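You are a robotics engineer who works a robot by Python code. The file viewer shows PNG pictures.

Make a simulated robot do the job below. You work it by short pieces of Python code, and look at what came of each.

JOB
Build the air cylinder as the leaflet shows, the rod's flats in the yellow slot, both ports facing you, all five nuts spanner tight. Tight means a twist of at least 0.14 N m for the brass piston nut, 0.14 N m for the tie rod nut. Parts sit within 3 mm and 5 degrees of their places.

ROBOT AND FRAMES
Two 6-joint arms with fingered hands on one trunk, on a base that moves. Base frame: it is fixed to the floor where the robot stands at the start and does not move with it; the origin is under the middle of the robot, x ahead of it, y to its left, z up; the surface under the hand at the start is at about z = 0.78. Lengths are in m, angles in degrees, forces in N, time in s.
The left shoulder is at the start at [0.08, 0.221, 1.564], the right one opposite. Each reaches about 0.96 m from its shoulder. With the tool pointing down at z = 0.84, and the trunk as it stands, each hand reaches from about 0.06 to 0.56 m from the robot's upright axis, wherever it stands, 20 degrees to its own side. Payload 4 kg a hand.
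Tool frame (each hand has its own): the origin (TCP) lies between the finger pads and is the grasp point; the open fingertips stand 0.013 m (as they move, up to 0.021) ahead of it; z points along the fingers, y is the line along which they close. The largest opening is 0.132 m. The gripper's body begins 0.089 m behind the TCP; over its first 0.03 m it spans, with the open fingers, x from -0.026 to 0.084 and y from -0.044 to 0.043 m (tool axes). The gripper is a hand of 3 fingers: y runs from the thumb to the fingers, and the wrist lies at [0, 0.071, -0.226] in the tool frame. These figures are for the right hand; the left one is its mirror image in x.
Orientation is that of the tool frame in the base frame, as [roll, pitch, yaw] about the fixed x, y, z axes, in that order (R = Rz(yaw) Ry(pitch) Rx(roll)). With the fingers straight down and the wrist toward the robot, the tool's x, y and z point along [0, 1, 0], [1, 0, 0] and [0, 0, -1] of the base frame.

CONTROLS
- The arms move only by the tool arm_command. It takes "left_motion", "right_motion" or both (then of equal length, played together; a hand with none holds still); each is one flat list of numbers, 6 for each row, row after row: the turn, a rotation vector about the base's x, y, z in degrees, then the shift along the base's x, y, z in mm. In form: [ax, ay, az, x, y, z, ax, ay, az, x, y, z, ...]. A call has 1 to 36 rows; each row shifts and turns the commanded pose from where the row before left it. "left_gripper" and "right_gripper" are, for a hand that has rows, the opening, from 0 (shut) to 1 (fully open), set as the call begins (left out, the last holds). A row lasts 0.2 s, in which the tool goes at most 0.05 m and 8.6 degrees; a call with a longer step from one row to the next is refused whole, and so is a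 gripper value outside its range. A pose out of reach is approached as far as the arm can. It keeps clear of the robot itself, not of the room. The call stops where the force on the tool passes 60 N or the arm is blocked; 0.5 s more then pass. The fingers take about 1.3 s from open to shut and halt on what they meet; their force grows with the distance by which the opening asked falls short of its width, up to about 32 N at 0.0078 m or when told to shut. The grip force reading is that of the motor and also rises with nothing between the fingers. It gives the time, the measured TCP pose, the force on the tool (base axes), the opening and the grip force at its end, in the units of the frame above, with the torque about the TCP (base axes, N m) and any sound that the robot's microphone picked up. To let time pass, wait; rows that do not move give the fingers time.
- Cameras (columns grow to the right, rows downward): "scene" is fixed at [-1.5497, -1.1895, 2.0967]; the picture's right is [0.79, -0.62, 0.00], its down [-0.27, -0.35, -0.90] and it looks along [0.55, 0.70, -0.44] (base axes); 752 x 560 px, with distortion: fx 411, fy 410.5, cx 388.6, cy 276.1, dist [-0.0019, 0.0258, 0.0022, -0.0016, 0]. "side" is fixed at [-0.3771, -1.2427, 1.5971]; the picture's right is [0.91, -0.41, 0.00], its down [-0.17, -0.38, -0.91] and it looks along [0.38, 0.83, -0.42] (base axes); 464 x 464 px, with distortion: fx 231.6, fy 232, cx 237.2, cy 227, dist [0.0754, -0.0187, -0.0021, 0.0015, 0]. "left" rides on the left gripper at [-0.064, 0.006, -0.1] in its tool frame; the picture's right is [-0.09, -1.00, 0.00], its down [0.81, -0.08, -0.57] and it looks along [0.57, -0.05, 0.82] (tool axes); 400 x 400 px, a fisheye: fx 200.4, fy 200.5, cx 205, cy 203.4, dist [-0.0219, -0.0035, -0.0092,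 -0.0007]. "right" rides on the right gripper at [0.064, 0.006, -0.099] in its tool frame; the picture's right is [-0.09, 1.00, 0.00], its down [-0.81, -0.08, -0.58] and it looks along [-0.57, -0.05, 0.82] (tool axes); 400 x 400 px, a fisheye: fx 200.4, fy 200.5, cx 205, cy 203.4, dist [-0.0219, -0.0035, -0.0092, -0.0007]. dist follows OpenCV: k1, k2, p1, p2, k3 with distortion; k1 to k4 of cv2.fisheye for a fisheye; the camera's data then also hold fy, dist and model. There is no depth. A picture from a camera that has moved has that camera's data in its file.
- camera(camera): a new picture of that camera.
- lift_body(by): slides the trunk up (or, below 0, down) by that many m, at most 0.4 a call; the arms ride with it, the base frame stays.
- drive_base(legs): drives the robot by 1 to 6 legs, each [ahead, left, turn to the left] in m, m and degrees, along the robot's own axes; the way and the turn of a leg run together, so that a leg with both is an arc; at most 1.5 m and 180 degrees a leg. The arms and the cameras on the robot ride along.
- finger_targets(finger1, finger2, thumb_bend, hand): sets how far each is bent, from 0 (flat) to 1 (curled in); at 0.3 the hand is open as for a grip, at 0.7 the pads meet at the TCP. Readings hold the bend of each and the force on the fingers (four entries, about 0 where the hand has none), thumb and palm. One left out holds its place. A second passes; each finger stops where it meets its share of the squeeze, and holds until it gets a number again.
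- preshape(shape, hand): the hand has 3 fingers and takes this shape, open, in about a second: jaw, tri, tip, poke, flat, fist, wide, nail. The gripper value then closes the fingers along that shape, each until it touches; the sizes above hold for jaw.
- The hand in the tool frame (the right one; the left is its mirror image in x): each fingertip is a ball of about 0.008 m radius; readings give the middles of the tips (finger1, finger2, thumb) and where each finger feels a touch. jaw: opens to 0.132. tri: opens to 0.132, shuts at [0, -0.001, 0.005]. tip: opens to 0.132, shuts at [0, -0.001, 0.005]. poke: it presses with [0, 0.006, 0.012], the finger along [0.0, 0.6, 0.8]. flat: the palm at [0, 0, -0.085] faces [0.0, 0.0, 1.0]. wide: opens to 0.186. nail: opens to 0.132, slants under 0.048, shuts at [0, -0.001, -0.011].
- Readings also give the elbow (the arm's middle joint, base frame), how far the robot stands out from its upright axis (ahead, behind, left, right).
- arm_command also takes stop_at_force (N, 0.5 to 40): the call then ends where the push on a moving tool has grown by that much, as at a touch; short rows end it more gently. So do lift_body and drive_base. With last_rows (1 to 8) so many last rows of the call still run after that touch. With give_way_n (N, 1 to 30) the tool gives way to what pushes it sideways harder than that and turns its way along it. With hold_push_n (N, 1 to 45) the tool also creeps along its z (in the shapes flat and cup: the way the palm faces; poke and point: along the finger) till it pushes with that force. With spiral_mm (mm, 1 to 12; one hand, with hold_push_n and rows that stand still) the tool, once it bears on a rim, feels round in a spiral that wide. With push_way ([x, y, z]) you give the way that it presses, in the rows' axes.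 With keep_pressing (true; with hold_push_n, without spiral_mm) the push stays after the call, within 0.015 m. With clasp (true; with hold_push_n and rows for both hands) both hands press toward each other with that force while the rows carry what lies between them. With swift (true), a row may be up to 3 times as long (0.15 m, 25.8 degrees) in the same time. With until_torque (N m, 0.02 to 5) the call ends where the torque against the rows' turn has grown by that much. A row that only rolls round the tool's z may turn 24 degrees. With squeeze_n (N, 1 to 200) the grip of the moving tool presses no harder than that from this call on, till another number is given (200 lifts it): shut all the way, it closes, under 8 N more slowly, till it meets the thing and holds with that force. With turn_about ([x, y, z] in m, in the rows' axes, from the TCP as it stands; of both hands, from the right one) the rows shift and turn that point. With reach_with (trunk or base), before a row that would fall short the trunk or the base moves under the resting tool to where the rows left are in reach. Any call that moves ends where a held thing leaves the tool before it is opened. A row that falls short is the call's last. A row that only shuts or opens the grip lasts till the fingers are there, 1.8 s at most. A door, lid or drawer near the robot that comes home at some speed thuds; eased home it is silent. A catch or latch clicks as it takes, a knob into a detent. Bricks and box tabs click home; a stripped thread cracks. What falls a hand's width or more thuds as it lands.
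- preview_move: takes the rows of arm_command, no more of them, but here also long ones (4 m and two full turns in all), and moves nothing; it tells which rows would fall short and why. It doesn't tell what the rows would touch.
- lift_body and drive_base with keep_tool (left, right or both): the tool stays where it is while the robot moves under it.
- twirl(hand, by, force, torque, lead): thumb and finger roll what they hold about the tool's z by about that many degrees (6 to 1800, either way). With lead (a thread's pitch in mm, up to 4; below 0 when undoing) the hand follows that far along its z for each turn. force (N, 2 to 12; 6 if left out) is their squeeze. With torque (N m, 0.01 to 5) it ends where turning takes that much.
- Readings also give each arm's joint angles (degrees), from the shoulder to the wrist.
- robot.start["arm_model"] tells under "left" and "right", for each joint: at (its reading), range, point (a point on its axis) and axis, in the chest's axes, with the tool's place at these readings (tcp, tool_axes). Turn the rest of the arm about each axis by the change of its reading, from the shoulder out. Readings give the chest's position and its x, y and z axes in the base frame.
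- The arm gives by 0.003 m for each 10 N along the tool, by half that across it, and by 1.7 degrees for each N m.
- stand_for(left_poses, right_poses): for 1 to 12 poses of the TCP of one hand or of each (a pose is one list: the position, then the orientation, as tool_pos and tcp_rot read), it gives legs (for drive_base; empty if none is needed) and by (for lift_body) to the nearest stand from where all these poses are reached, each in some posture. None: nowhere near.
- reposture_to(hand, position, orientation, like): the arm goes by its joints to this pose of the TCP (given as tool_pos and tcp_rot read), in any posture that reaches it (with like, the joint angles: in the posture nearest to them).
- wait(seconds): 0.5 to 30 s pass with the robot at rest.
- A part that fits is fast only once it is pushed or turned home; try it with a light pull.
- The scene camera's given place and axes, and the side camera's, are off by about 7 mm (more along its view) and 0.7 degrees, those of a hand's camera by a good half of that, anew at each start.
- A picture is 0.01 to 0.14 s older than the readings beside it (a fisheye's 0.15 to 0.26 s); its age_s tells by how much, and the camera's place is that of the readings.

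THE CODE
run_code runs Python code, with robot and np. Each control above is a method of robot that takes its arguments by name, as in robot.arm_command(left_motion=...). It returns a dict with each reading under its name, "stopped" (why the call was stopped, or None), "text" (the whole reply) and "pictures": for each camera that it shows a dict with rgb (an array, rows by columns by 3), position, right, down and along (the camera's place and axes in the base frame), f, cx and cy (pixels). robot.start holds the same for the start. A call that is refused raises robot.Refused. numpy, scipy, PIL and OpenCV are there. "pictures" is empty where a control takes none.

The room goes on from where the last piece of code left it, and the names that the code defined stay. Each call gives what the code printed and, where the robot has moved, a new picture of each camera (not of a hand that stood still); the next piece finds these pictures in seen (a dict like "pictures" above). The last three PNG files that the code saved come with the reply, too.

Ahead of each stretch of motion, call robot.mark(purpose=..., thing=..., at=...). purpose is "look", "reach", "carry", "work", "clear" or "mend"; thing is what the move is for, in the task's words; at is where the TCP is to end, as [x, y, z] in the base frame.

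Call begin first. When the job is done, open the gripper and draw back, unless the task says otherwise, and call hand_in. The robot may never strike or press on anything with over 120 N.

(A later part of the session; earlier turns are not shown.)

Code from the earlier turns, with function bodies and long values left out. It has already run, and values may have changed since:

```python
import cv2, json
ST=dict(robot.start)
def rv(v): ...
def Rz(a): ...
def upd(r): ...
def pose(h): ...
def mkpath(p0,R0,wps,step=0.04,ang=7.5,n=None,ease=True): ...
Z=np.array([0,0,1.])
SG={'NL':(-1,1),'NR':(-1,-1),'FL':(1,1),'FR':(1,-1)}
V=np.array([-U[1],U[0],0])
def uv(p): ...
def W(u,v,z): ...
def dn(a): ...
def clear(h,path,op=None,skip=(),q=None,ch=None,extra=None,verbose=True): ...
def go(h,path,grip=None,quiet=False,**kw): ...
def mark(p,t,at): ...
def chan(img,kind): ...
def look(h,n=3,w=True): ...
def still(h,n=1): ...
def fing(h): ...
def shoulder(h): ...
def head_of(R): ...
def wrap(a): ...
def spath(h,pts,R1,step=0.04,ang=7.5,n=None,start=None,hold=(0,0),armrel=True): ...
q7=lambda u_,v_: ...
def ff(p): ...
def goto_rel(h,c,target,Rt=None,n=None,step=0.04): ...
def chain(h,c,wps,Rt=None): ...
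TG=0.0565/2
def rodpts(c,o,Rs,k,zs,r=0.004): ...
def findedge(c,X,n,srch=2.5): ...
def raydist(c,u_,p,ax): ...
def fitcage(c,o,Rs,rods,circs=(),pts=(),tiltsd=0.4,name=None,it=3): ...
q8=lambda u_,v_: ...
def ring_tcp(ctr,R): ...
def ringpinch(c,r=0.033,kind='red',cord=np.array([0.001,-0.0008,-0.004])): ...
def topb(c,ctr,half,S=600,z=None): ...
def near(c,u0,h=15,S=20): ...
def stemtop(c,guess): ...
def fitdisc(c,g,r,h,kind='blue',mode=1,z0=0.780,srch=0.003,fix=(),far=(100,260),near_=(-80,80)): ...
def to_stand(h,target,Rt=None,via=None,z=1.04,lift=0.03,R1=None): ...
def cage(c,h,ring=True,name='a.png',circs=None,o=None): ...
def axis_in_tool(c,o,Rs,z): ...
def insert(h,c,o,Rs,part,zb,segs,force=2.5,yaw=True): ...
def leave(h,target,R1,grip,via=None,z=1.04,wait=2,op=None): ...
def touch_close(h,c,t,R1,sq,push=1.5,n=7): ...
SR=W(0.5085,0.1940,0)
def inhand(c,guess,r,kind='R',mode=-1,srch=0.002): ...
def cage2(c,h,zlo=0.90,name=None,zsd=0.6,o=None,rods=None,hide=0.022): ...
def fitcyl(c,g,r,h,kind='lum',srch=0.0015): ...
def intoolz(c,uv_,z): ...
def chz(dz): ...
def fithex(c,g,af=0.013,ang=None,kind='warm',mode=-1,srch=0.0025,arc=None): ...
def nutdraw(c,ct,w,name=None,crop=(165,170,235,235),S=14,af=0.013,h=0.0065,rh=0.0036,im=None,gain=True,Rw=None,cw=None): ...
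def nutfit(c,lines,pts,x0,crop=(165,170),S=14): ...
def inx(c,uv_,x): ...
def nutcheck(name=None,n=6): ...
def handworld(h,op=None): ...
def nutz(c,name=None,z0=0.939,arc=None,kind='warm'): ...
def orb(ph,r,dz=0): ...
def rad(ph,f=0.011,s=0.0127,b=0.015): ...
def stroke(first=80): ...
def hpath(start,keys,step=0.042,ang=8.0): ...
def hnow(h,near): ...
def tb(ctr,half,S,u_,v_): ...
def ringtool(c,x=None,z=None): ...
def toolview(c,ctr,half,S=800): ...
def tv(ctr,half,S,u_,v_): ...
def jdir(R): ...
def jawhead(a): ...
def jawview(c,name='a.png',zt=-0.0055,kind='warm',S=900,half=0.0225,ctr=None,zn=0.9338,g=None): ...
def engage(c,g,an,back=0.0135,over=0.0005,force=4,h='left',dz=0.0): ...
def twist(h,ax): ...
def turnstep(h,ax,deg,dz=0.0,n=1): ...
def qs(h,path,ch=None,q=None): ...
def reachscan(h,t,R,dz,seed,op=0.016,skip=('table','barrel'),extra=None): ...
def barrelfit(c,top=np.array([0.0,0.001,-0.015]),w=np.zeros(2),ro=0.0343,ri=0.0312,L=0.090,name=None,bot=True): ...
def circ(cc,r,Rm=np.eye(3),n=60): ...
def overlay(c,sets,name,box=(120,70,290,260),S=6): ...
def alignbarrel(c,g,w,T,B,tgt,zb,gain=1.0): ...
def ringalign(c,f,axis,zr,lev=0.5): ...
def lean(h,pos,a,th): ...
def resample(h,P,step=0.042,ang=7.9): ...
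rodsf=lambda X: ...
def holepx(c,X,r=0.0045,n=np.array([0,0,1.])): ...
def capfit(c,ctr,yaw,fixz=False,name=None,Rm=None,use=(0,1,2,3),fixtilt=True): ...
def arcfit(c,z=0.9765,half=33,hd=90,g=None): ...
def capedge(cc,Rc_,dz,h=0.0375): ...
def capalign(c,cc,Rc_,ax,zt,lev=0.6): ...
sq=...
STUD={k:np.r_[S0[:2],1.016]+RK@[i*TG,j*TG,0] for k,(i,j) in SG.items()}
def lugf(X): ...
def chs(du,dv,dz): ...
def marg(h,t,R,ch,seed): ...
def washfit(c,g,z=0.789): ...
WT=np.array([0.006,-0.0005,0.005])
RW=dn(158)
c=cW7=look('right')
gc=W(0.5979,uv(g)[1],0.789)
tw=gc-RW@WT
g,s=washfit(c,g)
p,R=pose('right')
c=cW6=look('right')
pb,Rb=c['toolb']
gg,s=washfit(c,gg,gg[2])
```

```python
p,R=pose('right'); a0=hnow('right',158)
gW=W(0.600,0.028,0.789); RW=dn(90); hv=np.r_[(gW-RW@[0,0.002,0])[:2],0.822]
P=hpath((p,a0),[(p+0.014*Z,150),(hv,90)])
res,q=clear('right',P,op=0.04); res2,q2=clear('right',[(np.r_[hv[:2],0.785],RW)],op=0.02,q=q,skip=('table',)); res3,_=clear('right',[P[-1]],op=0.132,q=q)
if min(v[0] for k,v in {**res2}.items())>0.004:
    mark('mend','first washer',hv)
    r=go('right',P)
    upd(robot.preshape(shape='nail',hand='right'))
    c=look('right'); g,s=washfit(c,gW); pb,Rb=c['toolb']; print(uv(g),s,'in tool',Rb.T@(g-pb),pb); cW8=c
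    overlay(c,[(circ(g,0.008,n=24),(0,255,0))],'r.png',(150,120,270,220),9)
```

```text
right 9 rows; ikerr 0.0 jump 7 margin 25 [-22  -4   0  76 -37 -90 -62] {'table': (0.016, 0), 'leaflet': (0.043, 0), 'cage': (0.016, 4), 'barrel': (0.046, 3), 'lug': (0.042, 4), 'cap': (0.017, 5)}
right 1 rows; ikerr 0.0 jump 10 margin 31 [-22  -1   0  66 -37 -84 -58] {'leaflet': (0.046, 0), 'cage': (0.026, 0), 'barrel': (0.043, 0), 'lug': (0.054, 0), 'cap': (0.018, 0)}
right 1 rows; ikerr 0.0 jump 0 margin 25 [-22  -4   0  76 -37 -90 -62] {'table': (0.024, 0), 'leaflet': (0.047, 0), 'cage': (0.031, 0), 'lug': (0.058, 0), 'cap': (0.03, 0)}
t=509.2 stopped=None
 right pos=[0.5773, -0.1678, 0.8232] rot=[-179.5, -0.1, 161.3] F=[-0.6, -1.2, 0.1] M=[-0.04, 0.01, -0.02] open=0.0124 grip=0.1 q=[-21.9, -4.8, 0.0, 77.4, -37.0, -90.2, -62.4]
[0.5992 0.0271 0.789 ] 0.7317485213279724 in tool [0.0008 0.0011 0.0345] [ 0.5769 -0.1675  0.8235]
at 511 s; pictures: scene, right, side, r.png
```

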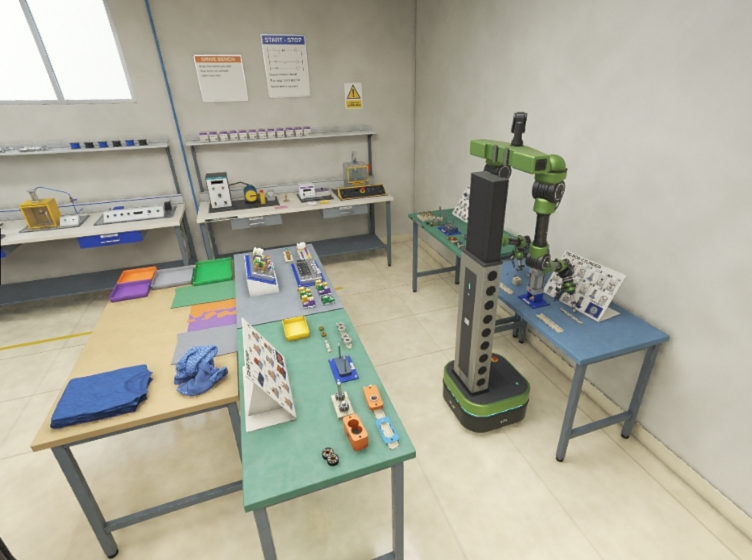

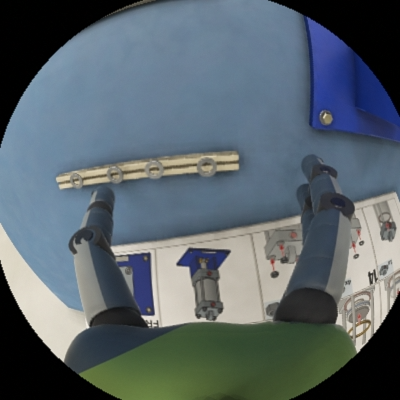

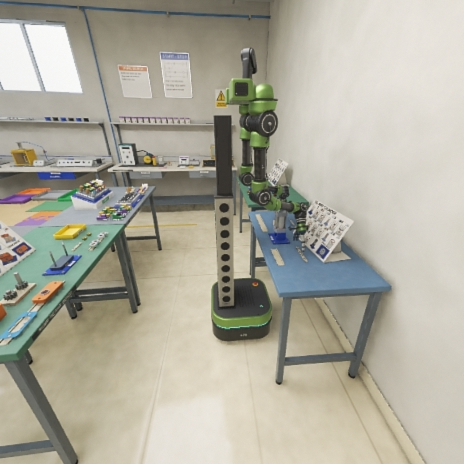

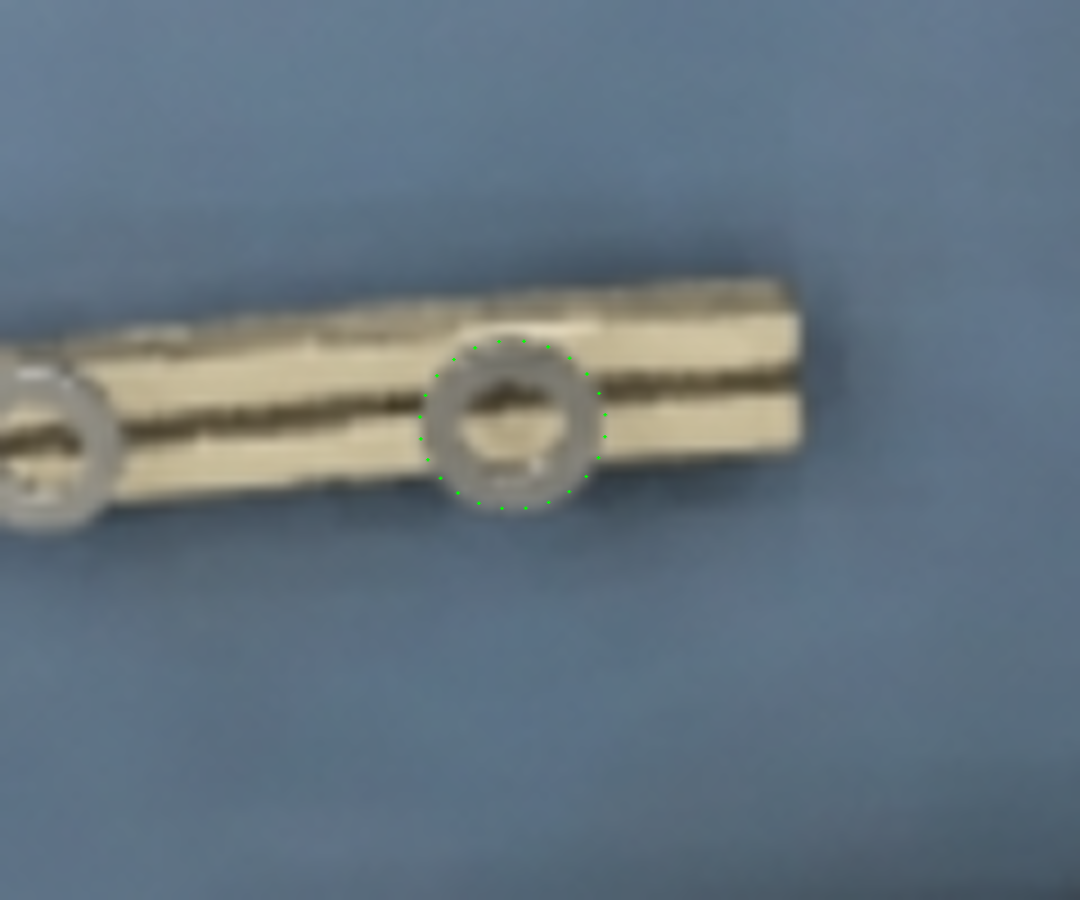

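```python
WN=np.array([0,0.0005,0]); t=g-RW@WN; t[2]=0.7925
mark('mend','first washer',np.r_[t[:2],0.785])
r=go('right',still('right',2)+chain('right',cW8,[(t,0.006)],RW),grip=0.013/0.132,squeeze_n=200); fing('right')
c=cW9=look('right'); g,s=washfit(c,g); pb,Rb=c['toolb']; print(uv(g),s,'in tool',Rb.T@(g-pb),pb)
overlay(c,[(circ(g,0.008,n=24),(0,255,0))],'r.png',(150,140,270,240),9)
```

```text
t=514.5 stopped=None
 right pos=[0.5768, -0.1665, 0.7929] rot=[-179.8, 0.0, 161.4] F=[0.3, 0.5, 0.8] M=[0.0, 0.0, 0.03] open=0.0128 grip=0.1 q=[-21.8, -2.4, 0.0, 69.1, -36.9, -85.1, -58.9]
 tips [[0.0118, 0.014, -0.0116], [-0.0125, 0.0133, -0.0116], [0.0006, -0.0156, -0.0114]] ff [0.0, 0.1, 0.1, 0.1, 0.0, 0.0] bend [0.72, 0.72, 0.52] {'right_touch': [[0.0098, 0.0091, 0.01], [-0.0119, 0.0269, 0.0132], [0.0027, -0.0069, 0.0054]]}
[0.6005 0.0275 0.789 ] 0.48816949129104614 in tool [-0.0005 -0.0001  0.0038] [ 0.5772 -0.1662  0.7928]
at 515 s; pictures: scene, right, side, r.png
```

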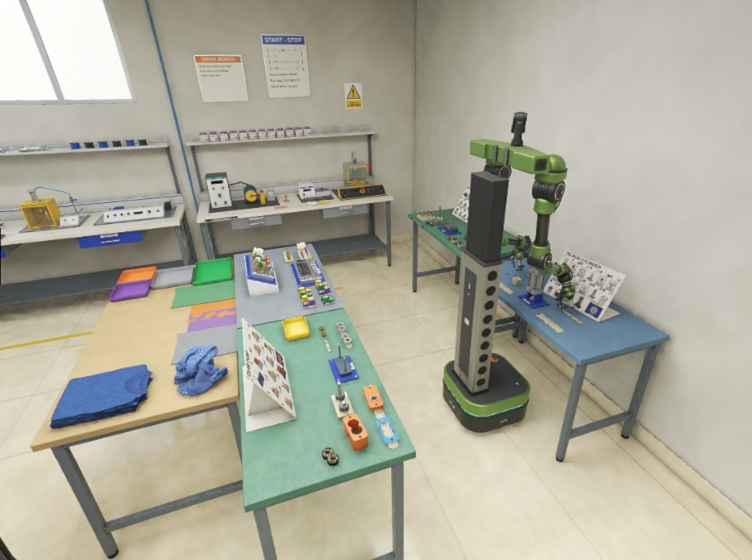

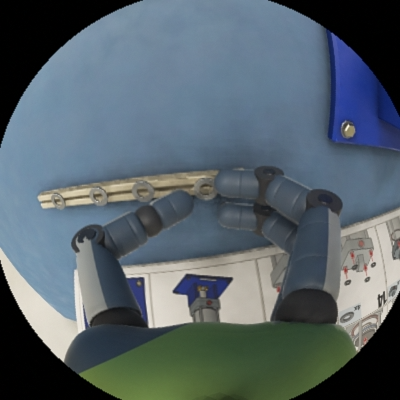

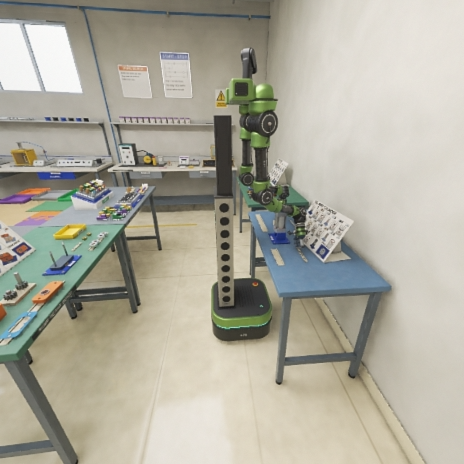

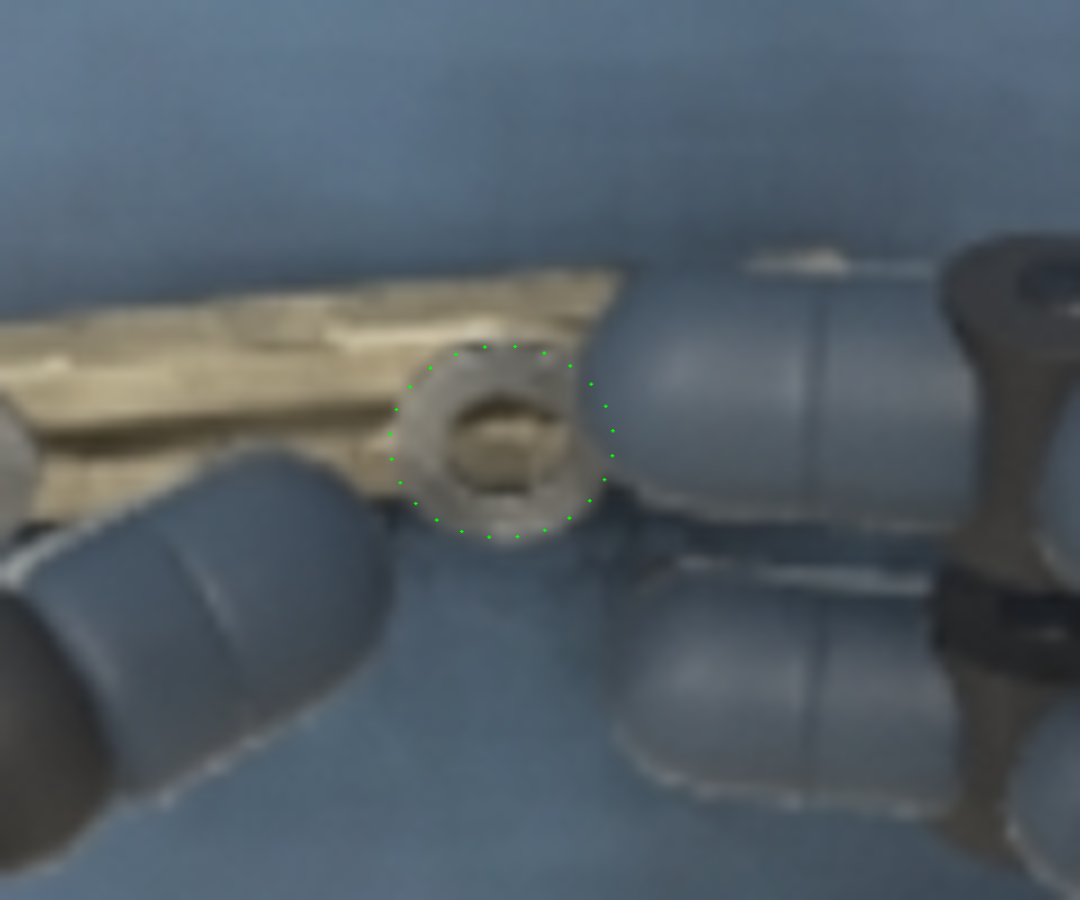

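```python
c=cW9; t=g-RW@WN; t[2]=0.7875
r=go('right',chain('right',c,[(t,0.0025)],RW),quiet=True)
r=go('right',still('right',5),hold_push_n=3); fing('right')
c=look('right',w=False); g2,s=washfit(c,g); pb,Rb=c['toolb']; print(uv(g2),s,'in tool',Rb.T@(g2-pb),pb)
r=go('right',still('right',5),grip=0,squeeze_n=5,hold_push_n=3); fing('right')
c=cW10=look('right',w=False); pb,Rb=c['toolb']; print(pb)
overlay(c,[(circ(g2,0.008,n=24),(0,255,0))],'r.png',(150,140,270,240),9)
```

```text
t=517.2 stopped=None
 right pos=[0.5761, -0.1674, 0.786] rot=[179.8, -0.1, 161.0] F=[-0.3, -0.8, 3.9] M=[-0.06, 0.03, -0.01] open=0.0129 grip=0.2 q=[-21.5, -1.8, 0.0, 67.4, -36.7, -84.1, -58.1]
 tips [[0.0118, 0.014, -0.0116], [-0.0125, 0.0133, -0.0116], [0.0003, -0.0148, -0.0119]] ff [0.0, 0.0, 0.0, 0.1, 4.2, 0.1] bend [0.72, 0.72, 0.52] {'right_touch': [None, None, [0.0018, -0.0128, -0.0022]]}
[0.5993 0.027  0.789 ] 0.5106934309005737 in tool [ 0.0001  0.0003 -0.0027] [ 0.5763 -0.1668  0.7863]
t=519.0 stopped=None
 right pos=[0.576, -0.167, 0.7859] rot=[179.7, -0.1, 161.1] F=[-0.1, -0.8, 2.1] M=[-0.02, 0.01, 0.0] open=0.0026 grip=4.6 q=[-21.5, -1.9, 0.0, 67.4, -36.6, -84.0, -58.2]
 tips [[0.0121, 0.0087, -0.0119], [-0.0115, 0.0095, -0.0113], [0.0005, -0.0096, -0.0121]] ff [4.0, 2.7, 0.0, 0.0, 6.3, 0.1] bend [0.74, 0.74, 0.57] {'right_touch': [[0.0075, 0.0027, -0.0045], [-0.0072, 0.0034, -0.0035], [-0.0004, -0.0085, -0.0022]]}
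[ 0.5762 -0.1664  0.7862]
at 519 s; pictures: scene, right, side, r.png
```

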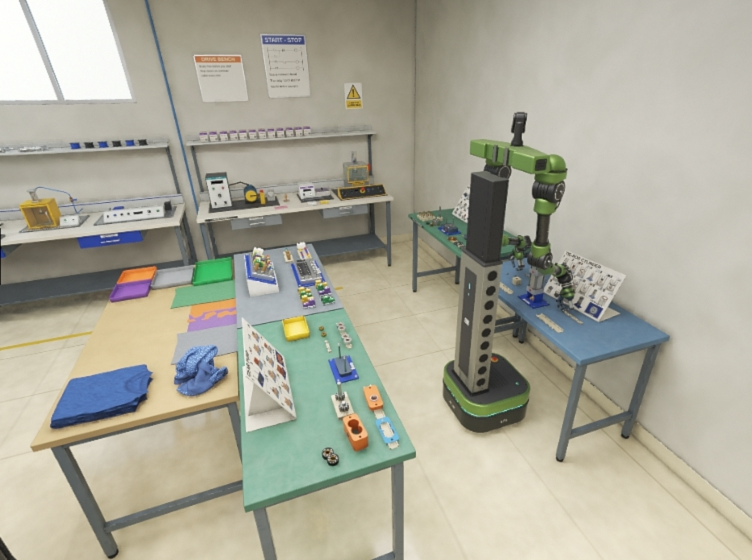

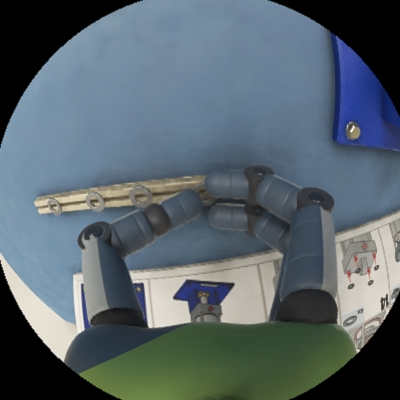

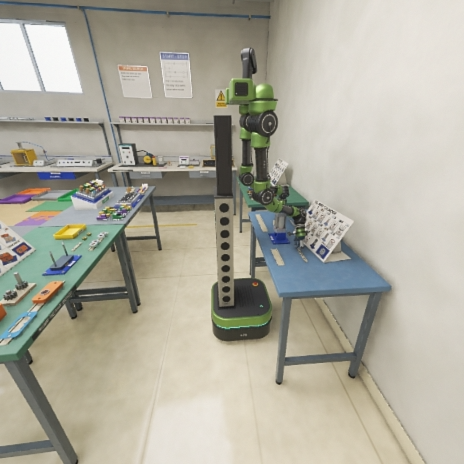

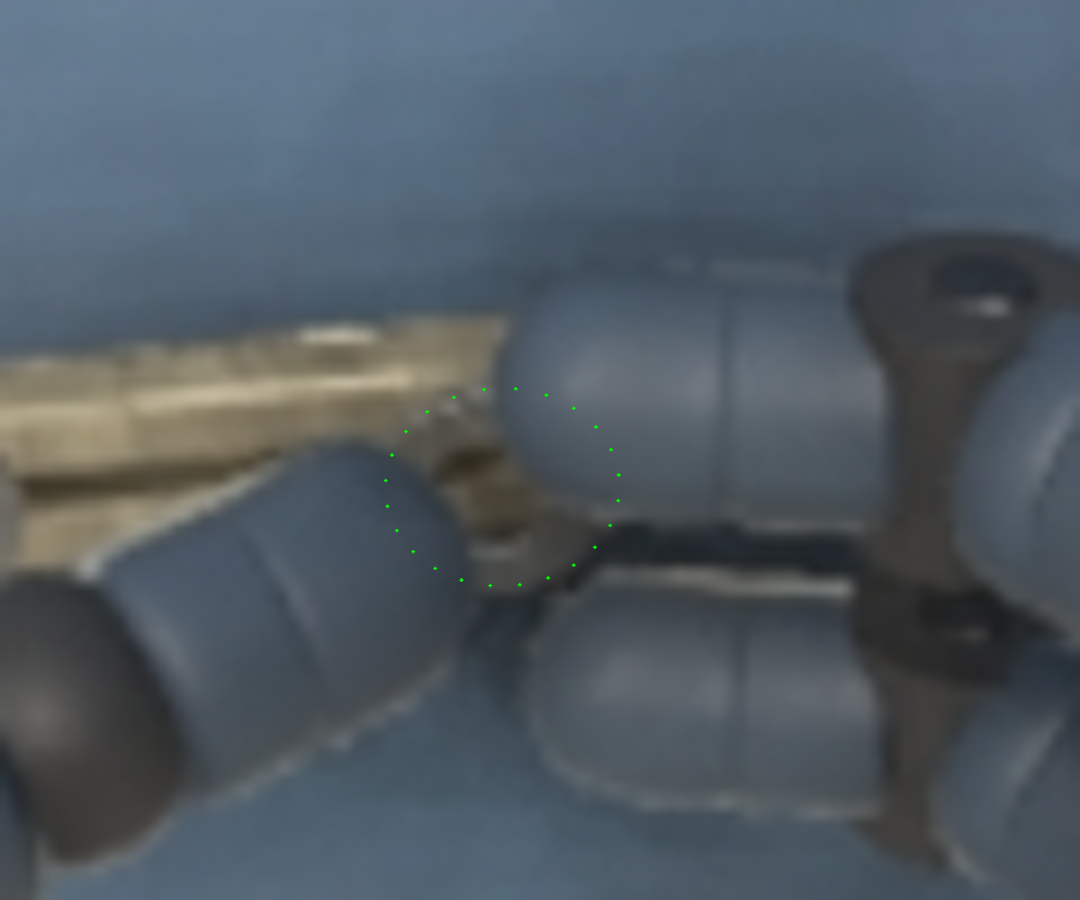

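```python
def about(p,R,pt,w):
    "turn the tool by rotvec w (tool axes) about the tool point pt"
    R1=R@rv(w); return p+R@np.array(pt)-R1@np.array(pt),R1
p,R=pose('right')
P=[about(p,R,[0,-0.008,-0.002],[a_,0,0]) for a_ in (1.5,3,4.5,4.5)]
r=go('right',P,hold_push_n=3); fing('right')
p,R=pose('right')
mark('carry','first washer',STUD['FL']+0.03*Z)
r=go('right',mkpath(p,R,[(p+0.006*Z,R,0.003),(p+0.016*Z,R,0.005)])); fing('right')
c=cW11=look('right'); fing('right'); pb,Rb=c['toolb']; print(pb)
overlay(c,[(circ(pb+Rb@[0,0,-0.003],0.008,Rb,n=24),(0,255,0))],'r.png',(150,140,270,240),9)
```

```text
t=520.1 stopped=None
 right pos=[0.5763, -0.1677, 0.7853] rot=[-175.7, -0.1, 161.0] F=[-0.7, 0.1, 1.4] M=[-0.02, -0.02, 0.0] open=0.0034 grip=5.1 q=[-24.3, 0.0, 0.0, 64.0, -39.5, -87.0, -54.9]
 tips [[0.0125, 0.008, -0.0112], [-0.0115, 0.0095, -0.0113], [0.0005, -0.0096, -0.0121]] ff [3.6, 2.5, 0.1, 0.0, 5.2, 0.0] bend [0.74, 0.74, 0.57] {'right_touch': [[0.0069, 0.0026, -0.0042], [-0.0066, 0.0027, -0.0044], [0.0012, -0.0075, -0.0021]]}
t=521.3 stopped=None
 right pos=[0.5763, -0.1675, 0.8006] rot=[-175.7, -0.1, 161.0] F=[-0.3, -0.1, 0.1] M=[0.01, 0.0, 0.0] open=0.0028 grip=5.1 q=[-24.3, -1.5, 0.0, 68.7, -39.4, -89.3, -56.9]
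 tips [[0.0125, 0.008, -0.0112], [-0.0115, 0.0095, -0.0113], [0.0005, -0.0096, -0.0121]] ff [3.2, 2.3, 0.1, 0.0, 4.0, 0.1] bend [0.74, 0.74, 0.57] {'right_touch': [[0.0071, 0.0033, -0.0048], [-0.0071, 0.0037, -0.0039], [0.0, -0.0089, -0.0019]]}
 tips [[0.0125, 0.008, -0.0112], [-0.0115, 0.0095, -0.0113], [0.0005, -0.0096, -0.0121]] ff [3.0, 2.3, 0.1, 0.0, 3.8, 0.1] bend [0.74, 0.74, 0.57] {'right_touch': [[0.0068, 0.0027, -0.0043], [-0.0072, 0.0033, -0.0039], [0.0003, -0.008, -0.0026]]}
[ 0.5761 -0.1674  0.8009]
at 522 s; pictures: scene, right, side, r.png
```

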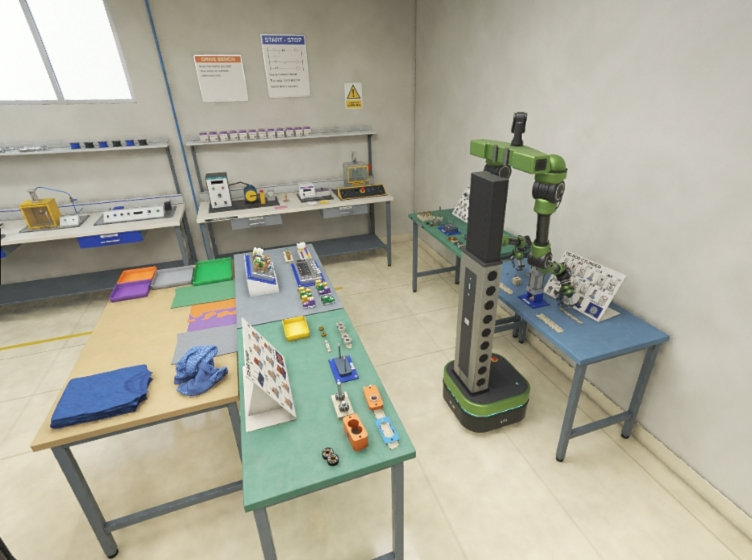

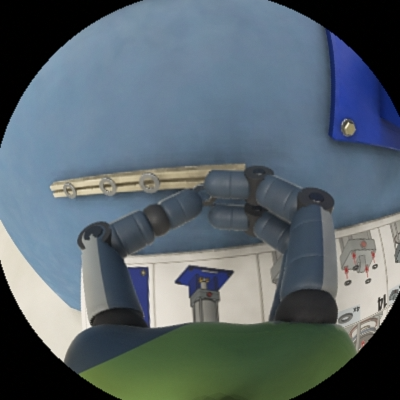

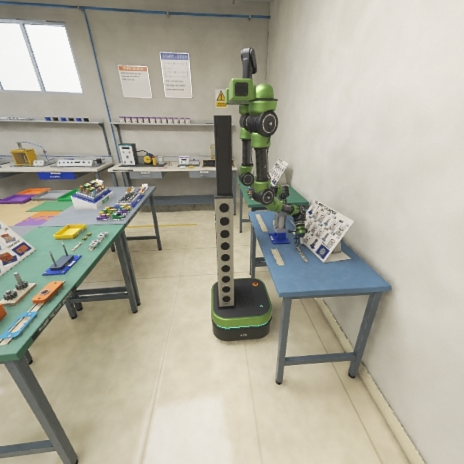

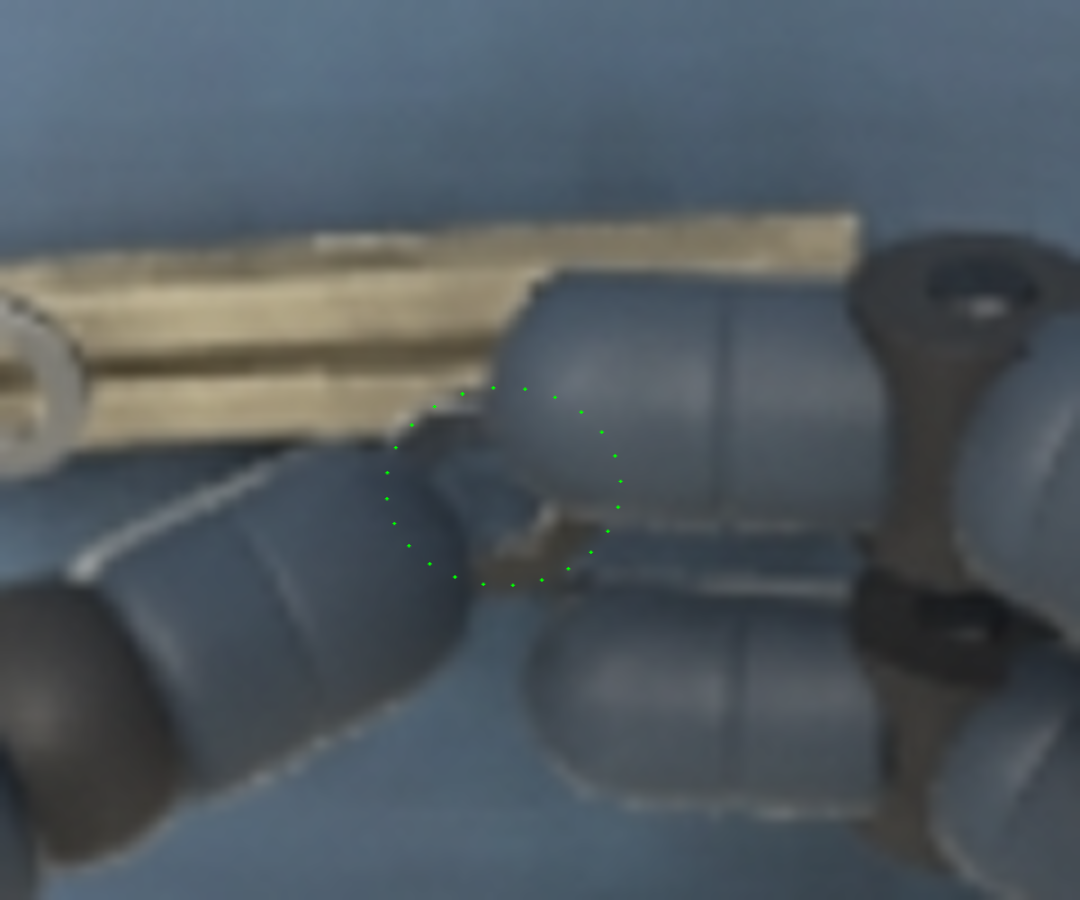

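```python
WC=np.array([-0.0002,-0.0004,-0.0033]); TW=[6,0,0]
STR={k:np.r_[SR[:2],1.016]+Rz(-18.7)@[i*TG,j*TG,0] for k,(i,j) in SG.items()}
AW={'NR':160,'FR':195,'NL':178,'FL':165}
def wpath(k,dz=0.025,tilt0=4.5,step=0.034,ang=7):
    p,R=pose('right'); a0=hnow('right',90); a=AW[k]; Rt=dn(a)@rv(TW); t=STR[k]+dz*Z-Rt@WC; u0=uv(p); u1=uv(t)
    zt=1.05 if k in('NL','FL') else t[2]+0.002
    keys=[(W(u0[0]-0.012,u0[1]-0.002,0.875),a0+0.25*(a-a0),TW),(W(0.5*(u0[0]+u1[0]),0.5*u0[1]+0.04,0.985),a0+0.62*(a-a0),TW),(W(u1[0]+0.008,0.125,zt),a0+0.9*(a-a0),TW)]
    if k in('NL','FL'): keys+=[(W(u1[0]+(0.006 if k=='FL' else -0.004),0.195,zt),a-1,TW)]
    keys+=[(t,a,TW)]
    return hpath((p,a0,[tilt0,0,0]),keys,step=step,ang=ang)
P=wpath('NR'); res,q=clear('right',P,op=0.003,skip=('table',)); Q=qs('right',P)
if Q[:,-1].max()<1 and min(v[0] for v in res.values())>0.003:
    mark('carry','first washer',P[-1][0])
    r=go('right',P); fing('right')
    c=cS1=look('right'); fing('right'); pb,Rb=c['toolb']
    overlay(c,[(circ(pb+Rb@WC,0.008,Rb,n=24),(0,255,0))]+[(circ(STR[k],0.003,n=12),(255,0,255)) for k in STR],'r.png',(110,130,280,280),6)
```

```text
right 11 rows; ikerr 0.0 jump 9 margin 16 [ -67  -21    0  126  -46  -99 -103] {'cage': (0.005, 10), 'barrel': (0.043, 0), 'lug': (0.01, 10), 'cap': (0.011, 0)}
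t=525.3 stopped=None
 right pos=[0.5095, 0.0017, 1.0369] rot=[-174.5, 0.1, -128.8] F=[0.1, 0.0, 0.0] M=[0.03, -0.01, 0.0] open=0.0026 grip=4.7 q=[-66.9, -21.8, 0.0, 126.9, -46.2, -98.2, -102.9]
 tips [[0.0125, 0.008, -0.0112], [-0.0115, 0.0095, -0.0113], [0.0005, -0.0096, -0.0121]] ff [2.3, 2.6, 0.0, 0.0, 3.5, 0.0] bend [0.74, 0.74, 0.57] {'right_touch': [[0.0069, 0.0032, -0.0044], [-0.0071, 0.0029, -0.0034], [0.0003, -0.008, -0.0033]]}
 tips [[0.0125, 0.008, -0.0112], [-0.0115, 0.0095, -0.0113], [0.0005, -0.0096, -0.0121]] ff [2.3, 3.2, 0.1, 0.1, 4.2, 0.0] bend [0.74, 0.74, 0.57] {'right_touch': [[0.0067, 0.0028, -0.0039], [-0.007, 0.0028, -0.0036], [-0.0001, -0.0076, -0.002]]}
at 526 s; pictures: scene, right, side, r.png
```

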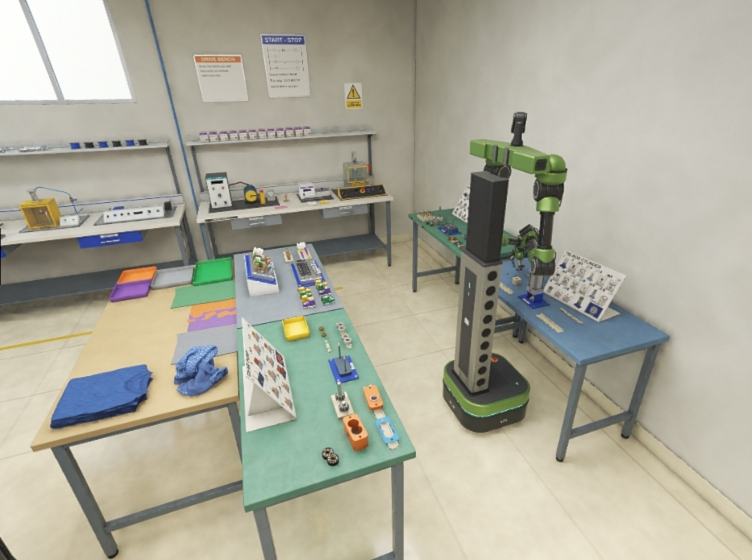

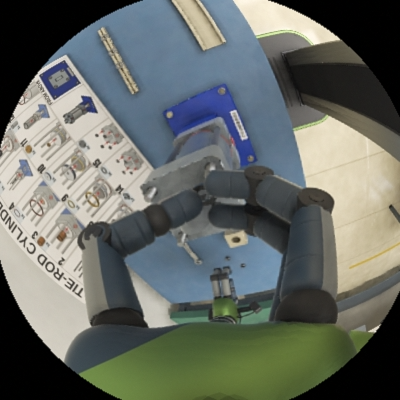

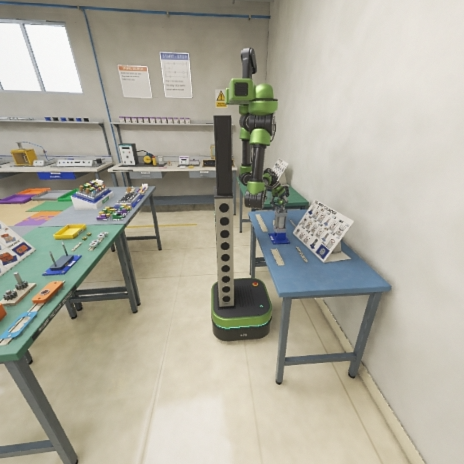

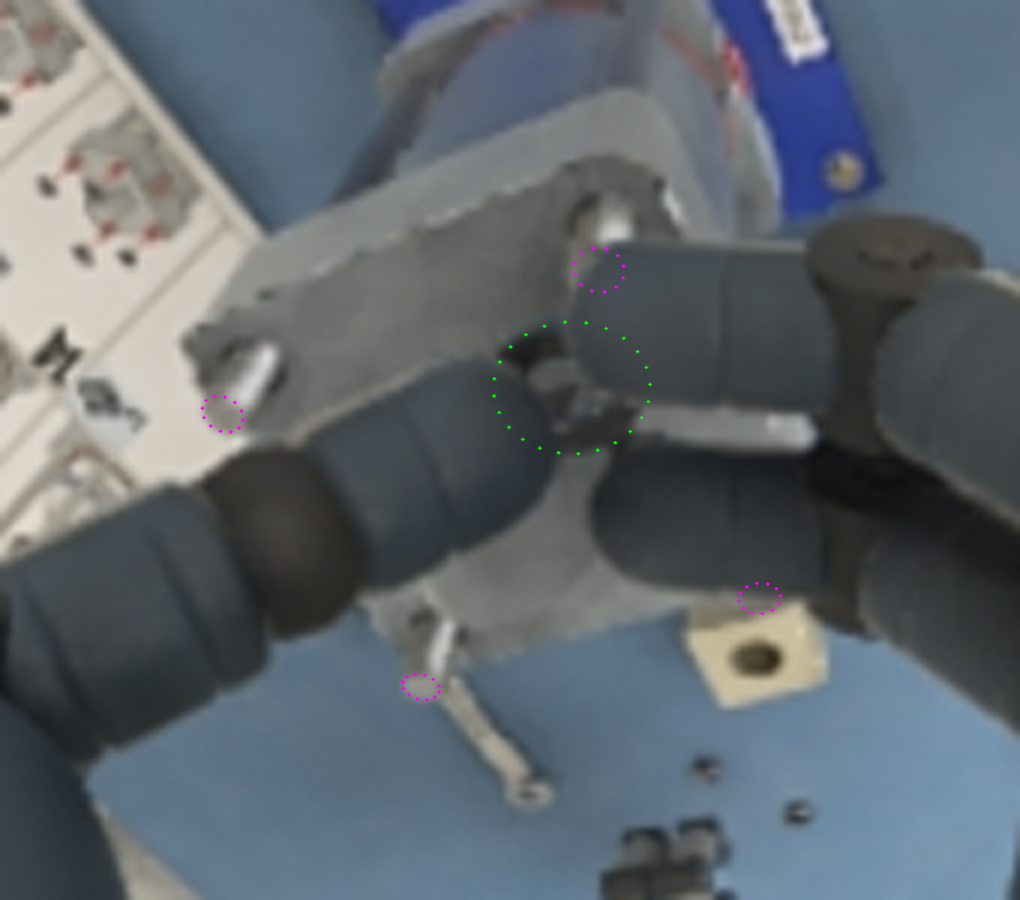

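```python
def capsets(o,Rk):
    o=np.r_[o[:2],1.002]; S=[(o+sq@Rk.T,(0,255,0))]
    for i,j in SG.values():
        b=o+Rk@[i*TG,j*TG,0]; S+=[(circ(b,0.0046,n=14),(255,255,0)),(circ(b+0.014*Z,0.003,n=12),(255,0,255))]
    return S
def capedges(c,o,Rk,mask=None,srch=3.0):
    "refine the cap's place from its silhouette and top edges; returns centre"
    o=np.r_[o[:2],1.002].astype(float); lum=cv2.GaussianBlur(chan(c['rgb'],'lum'),(0,0),0.6); bl=cv2.GaussianBlur(chan(c['rgb'],'blue'),(0,0),0.7)
    return o
c=cS1; pb,Rb=c['toolb']
overlay(c,[(circ(pb+Rb@WC,0.008,Rb,n=24),(0,255,255)),(circ(pb+Rb@WC,0.0042,Rb,n=16),(0,255,255))]+capsets(SR,Rz(-18.7)),'r.png',(130,140,240,260),10)
print(uv(pb+Rb@WC),uv(STR['NR']))
```

```text
[0.4816 0.1663 1.0405] [0.4802 0.1657 1.016 ]
at 526 s; pictures: r.png
```

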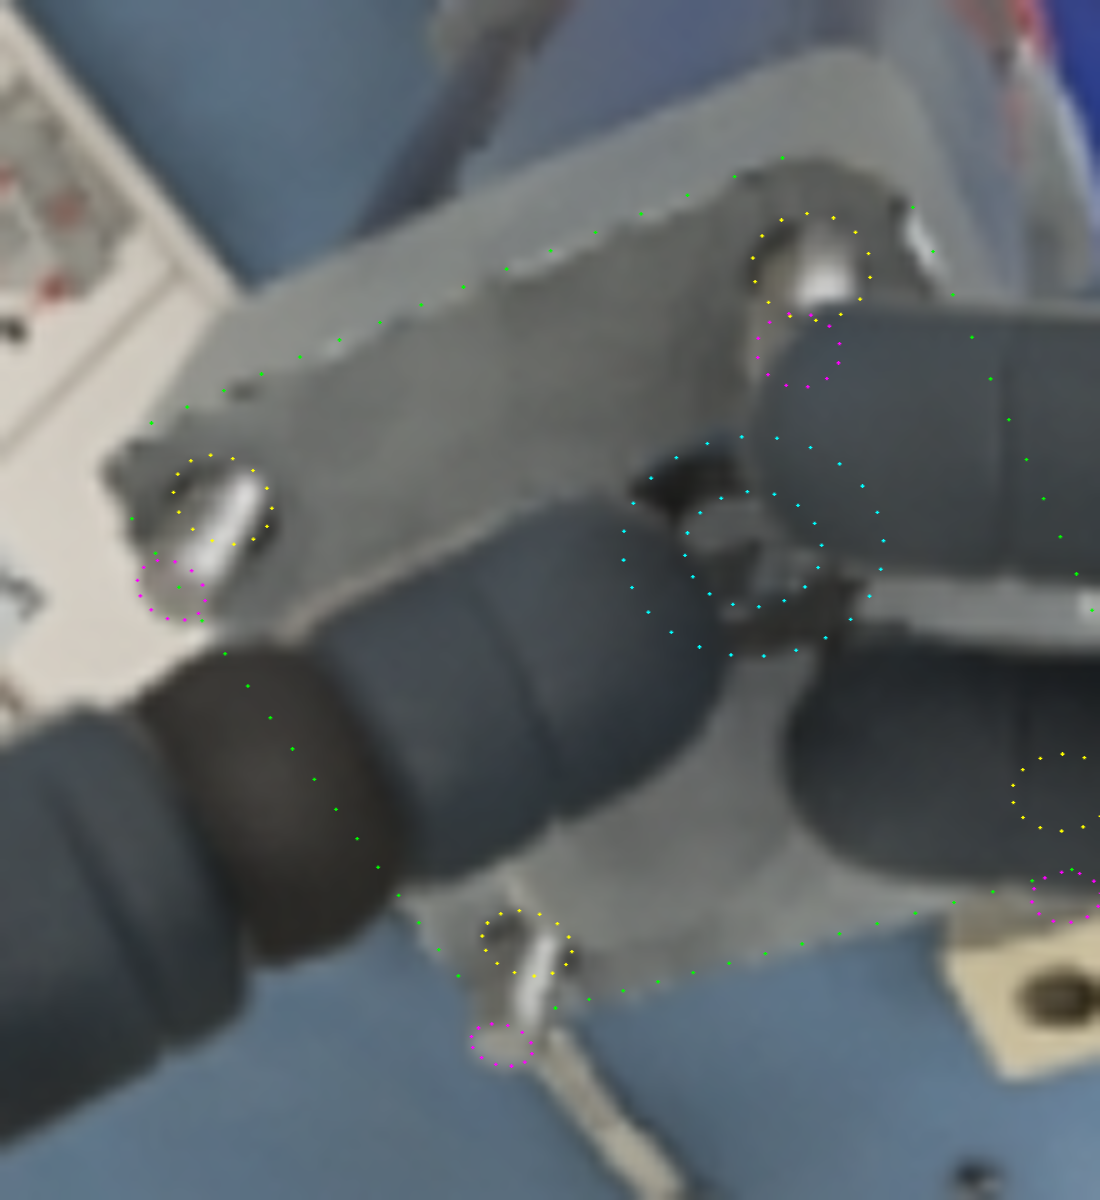

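```python
WC=np.array([-0.0005,-0.0004,-0.0034])
def wmove(c,k,dz,step=0.006,off=np.zeros(3)):
    pb,Rb=c['toolb']; p,R=pose('right'); d=STR[k]+off+dz*Z-(pb+Rb@WC); return mkpath(p,R,[(p+d*[1,1,0.5],R,step),(p+d,R,step)])
def wlook(k,name='r.png'):
    c=look('right'); pb,Rb=c['toolb']; print('washer-stud uv mm',np.round(uv(pb+Rb@WC-STR[k])*1000,1),'F',ST['right_force']); fing('right')
    overlay(c,[(circ(pb+Rb@WC,0.008,Rb,n=24),(0,255,255)),(circ(pb+Rb@WC,0.0042,Rb,n=16),(0,255,255))]+capsets(SR,Rz(-18.7)),name,(115,140,295,275),7); return c
mark('carry','first washer',STR['NR']-0.006*Z)
r=go('right',wmove(cS1,'NR',0.005),quiet=True)
cS2=wlook('NR')
```

```text
washer-stud uv mm [-0.8  0.2  6.1] F [-0.7, 0.3, 0.1]
 tips [[0.0125, 0.0096, -0.0107], [-0.0115, 0.0095, -0.0113], [0.0005, -0.0096, -0.0121]] ff [1.5, 3.2, 0.1, 0.0, 3.4, 0.0] bend [0.74, 0.74, 0.57] {'right_touch': [[0.0072, 0.0025, -0.0024], [-0.0064, 0.0029, -0.0032], [-0.0015, -0.0083, -0.0031]]}
at 528 s; pictures: scene, right, side, r.png
```

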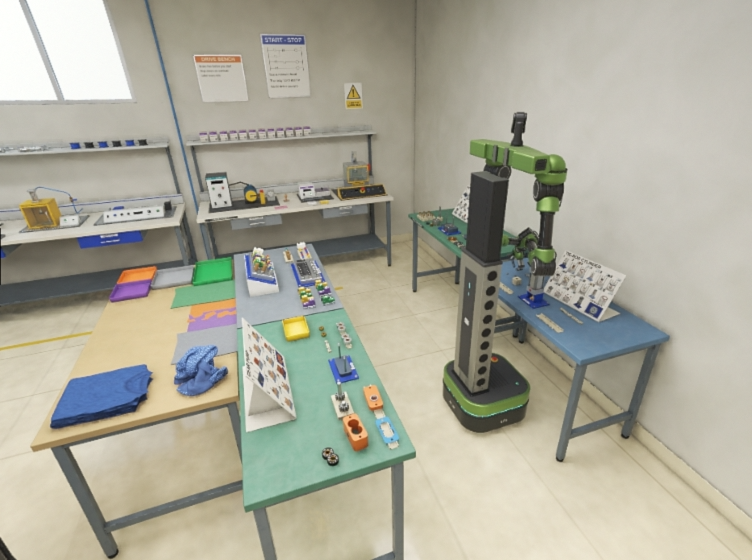

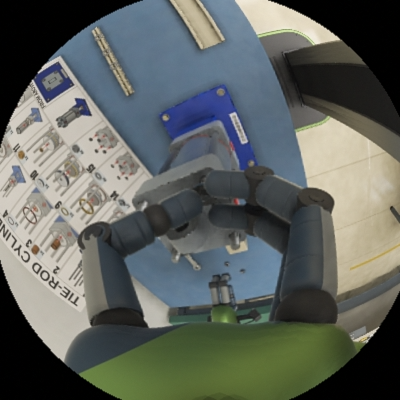

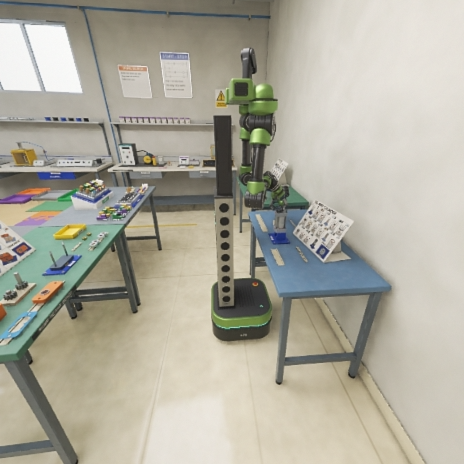

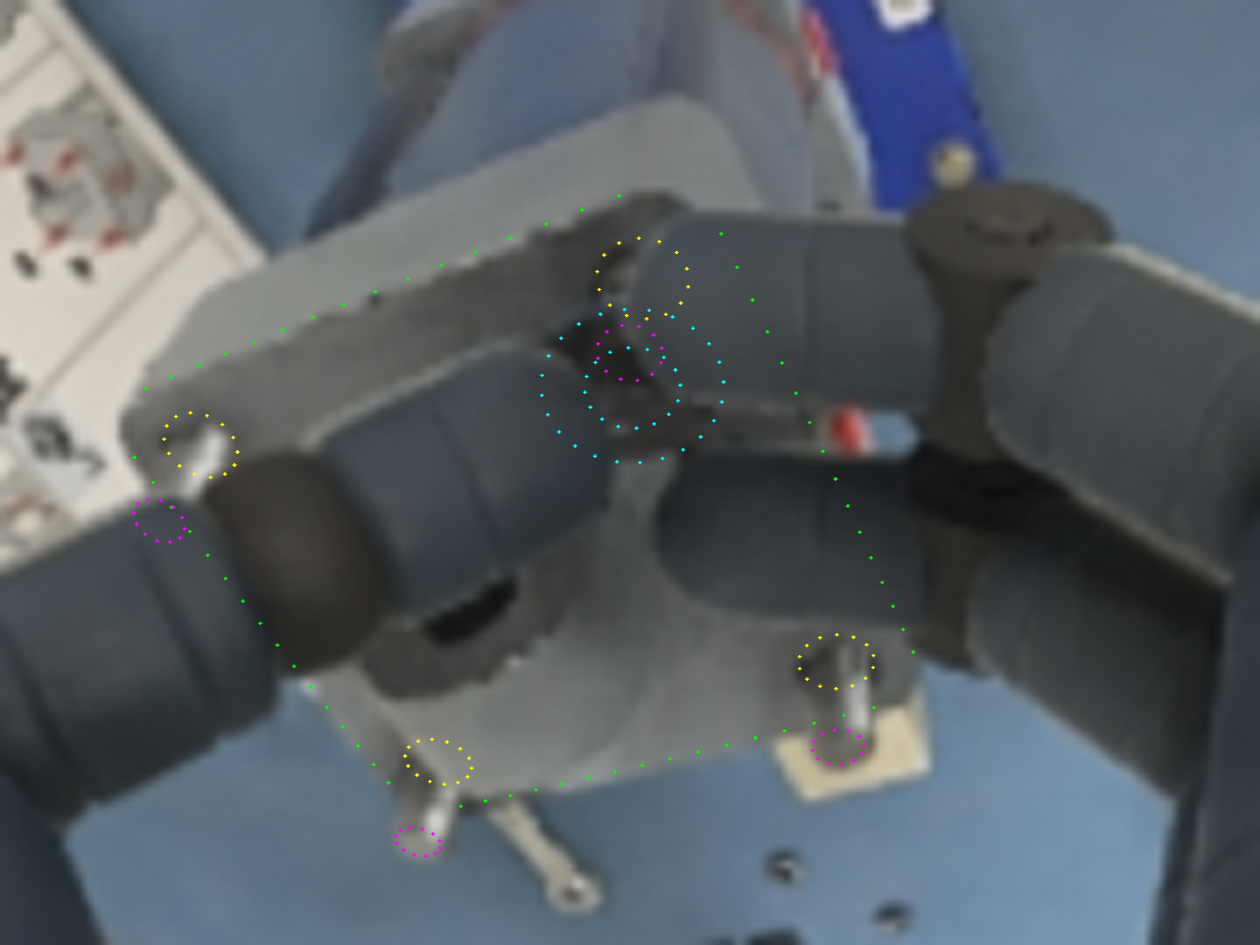

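```python
c=cS2; pb,Rb=c['toolb']; p,R=pose('right'); d=STR['NR']-0.0028*Z-(pb+Rb@WC); print(uv(d))
r=go('right',mkpath(p,R,[(p+d*[1,1,0.35],R,0.004),(p+d,R,0.002)]),stop_at_force=1.5); fing('right')
c=look('right',w=False); pb,Rb=c['toolb']; print('washer-stud uv mm',np.round(uv(pb+Rb@WC-STR['NR'])*1000,1))
overlay(c,[(circ(pb+Rb@WC,0.008,Rb,n=24),(0,255,255)),(circ(STR['NR'],0.003,n=12),(255,0,255))],'r.png',(165,160,245,230),12)
```

```text
[ 0.0008 -0.0002 -0.0089]
t=529.0 stopped=stopped in row 4 (right hand): the force on the tool changed by as much as was asked; the commanded pose now lies on the row's line, as far along as the tool got
 right pos=[0.5075, 0.002, 1.012] rot=[-174.5, 0.1, -128.8] F=[-0.1, 1.8, -0.5] M=[0.0, 0.03, -0.01] open=0.0023 grip=3.7 q=[-67.1, -22.4, 0.0, 123.1, -45.8, -95.2, -99.6]
['clock: 529.0', "right joints allow a turn about the tool's z of: [30.0, -60.0]", "stopped in row 4 (right hand): the force on the tool changed by as much as was asked; the commanded pose now lies on the row's line, as far along as the tool got"]
 tips [[0.0113, 0.0101, -0.0104], [-0.0115, 0.0095, -0.0113], [0.0005, -0.0096, -0.0121]] ff [1.9, 3.0, 0.0, 0.0, 1.9, 0.0] bend [0.74, 0.74, 0.57] {'right_touch': [[0.0075, 0.0034, -0.0032], [-0.0072, 0.0028, -0.0033], [-0.0002, -0.0062, -0.0023]]}
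washer-stud uv mm [0.2 0.5 0.1]
at 529 s; pictures: scene, right, side, r.png
```

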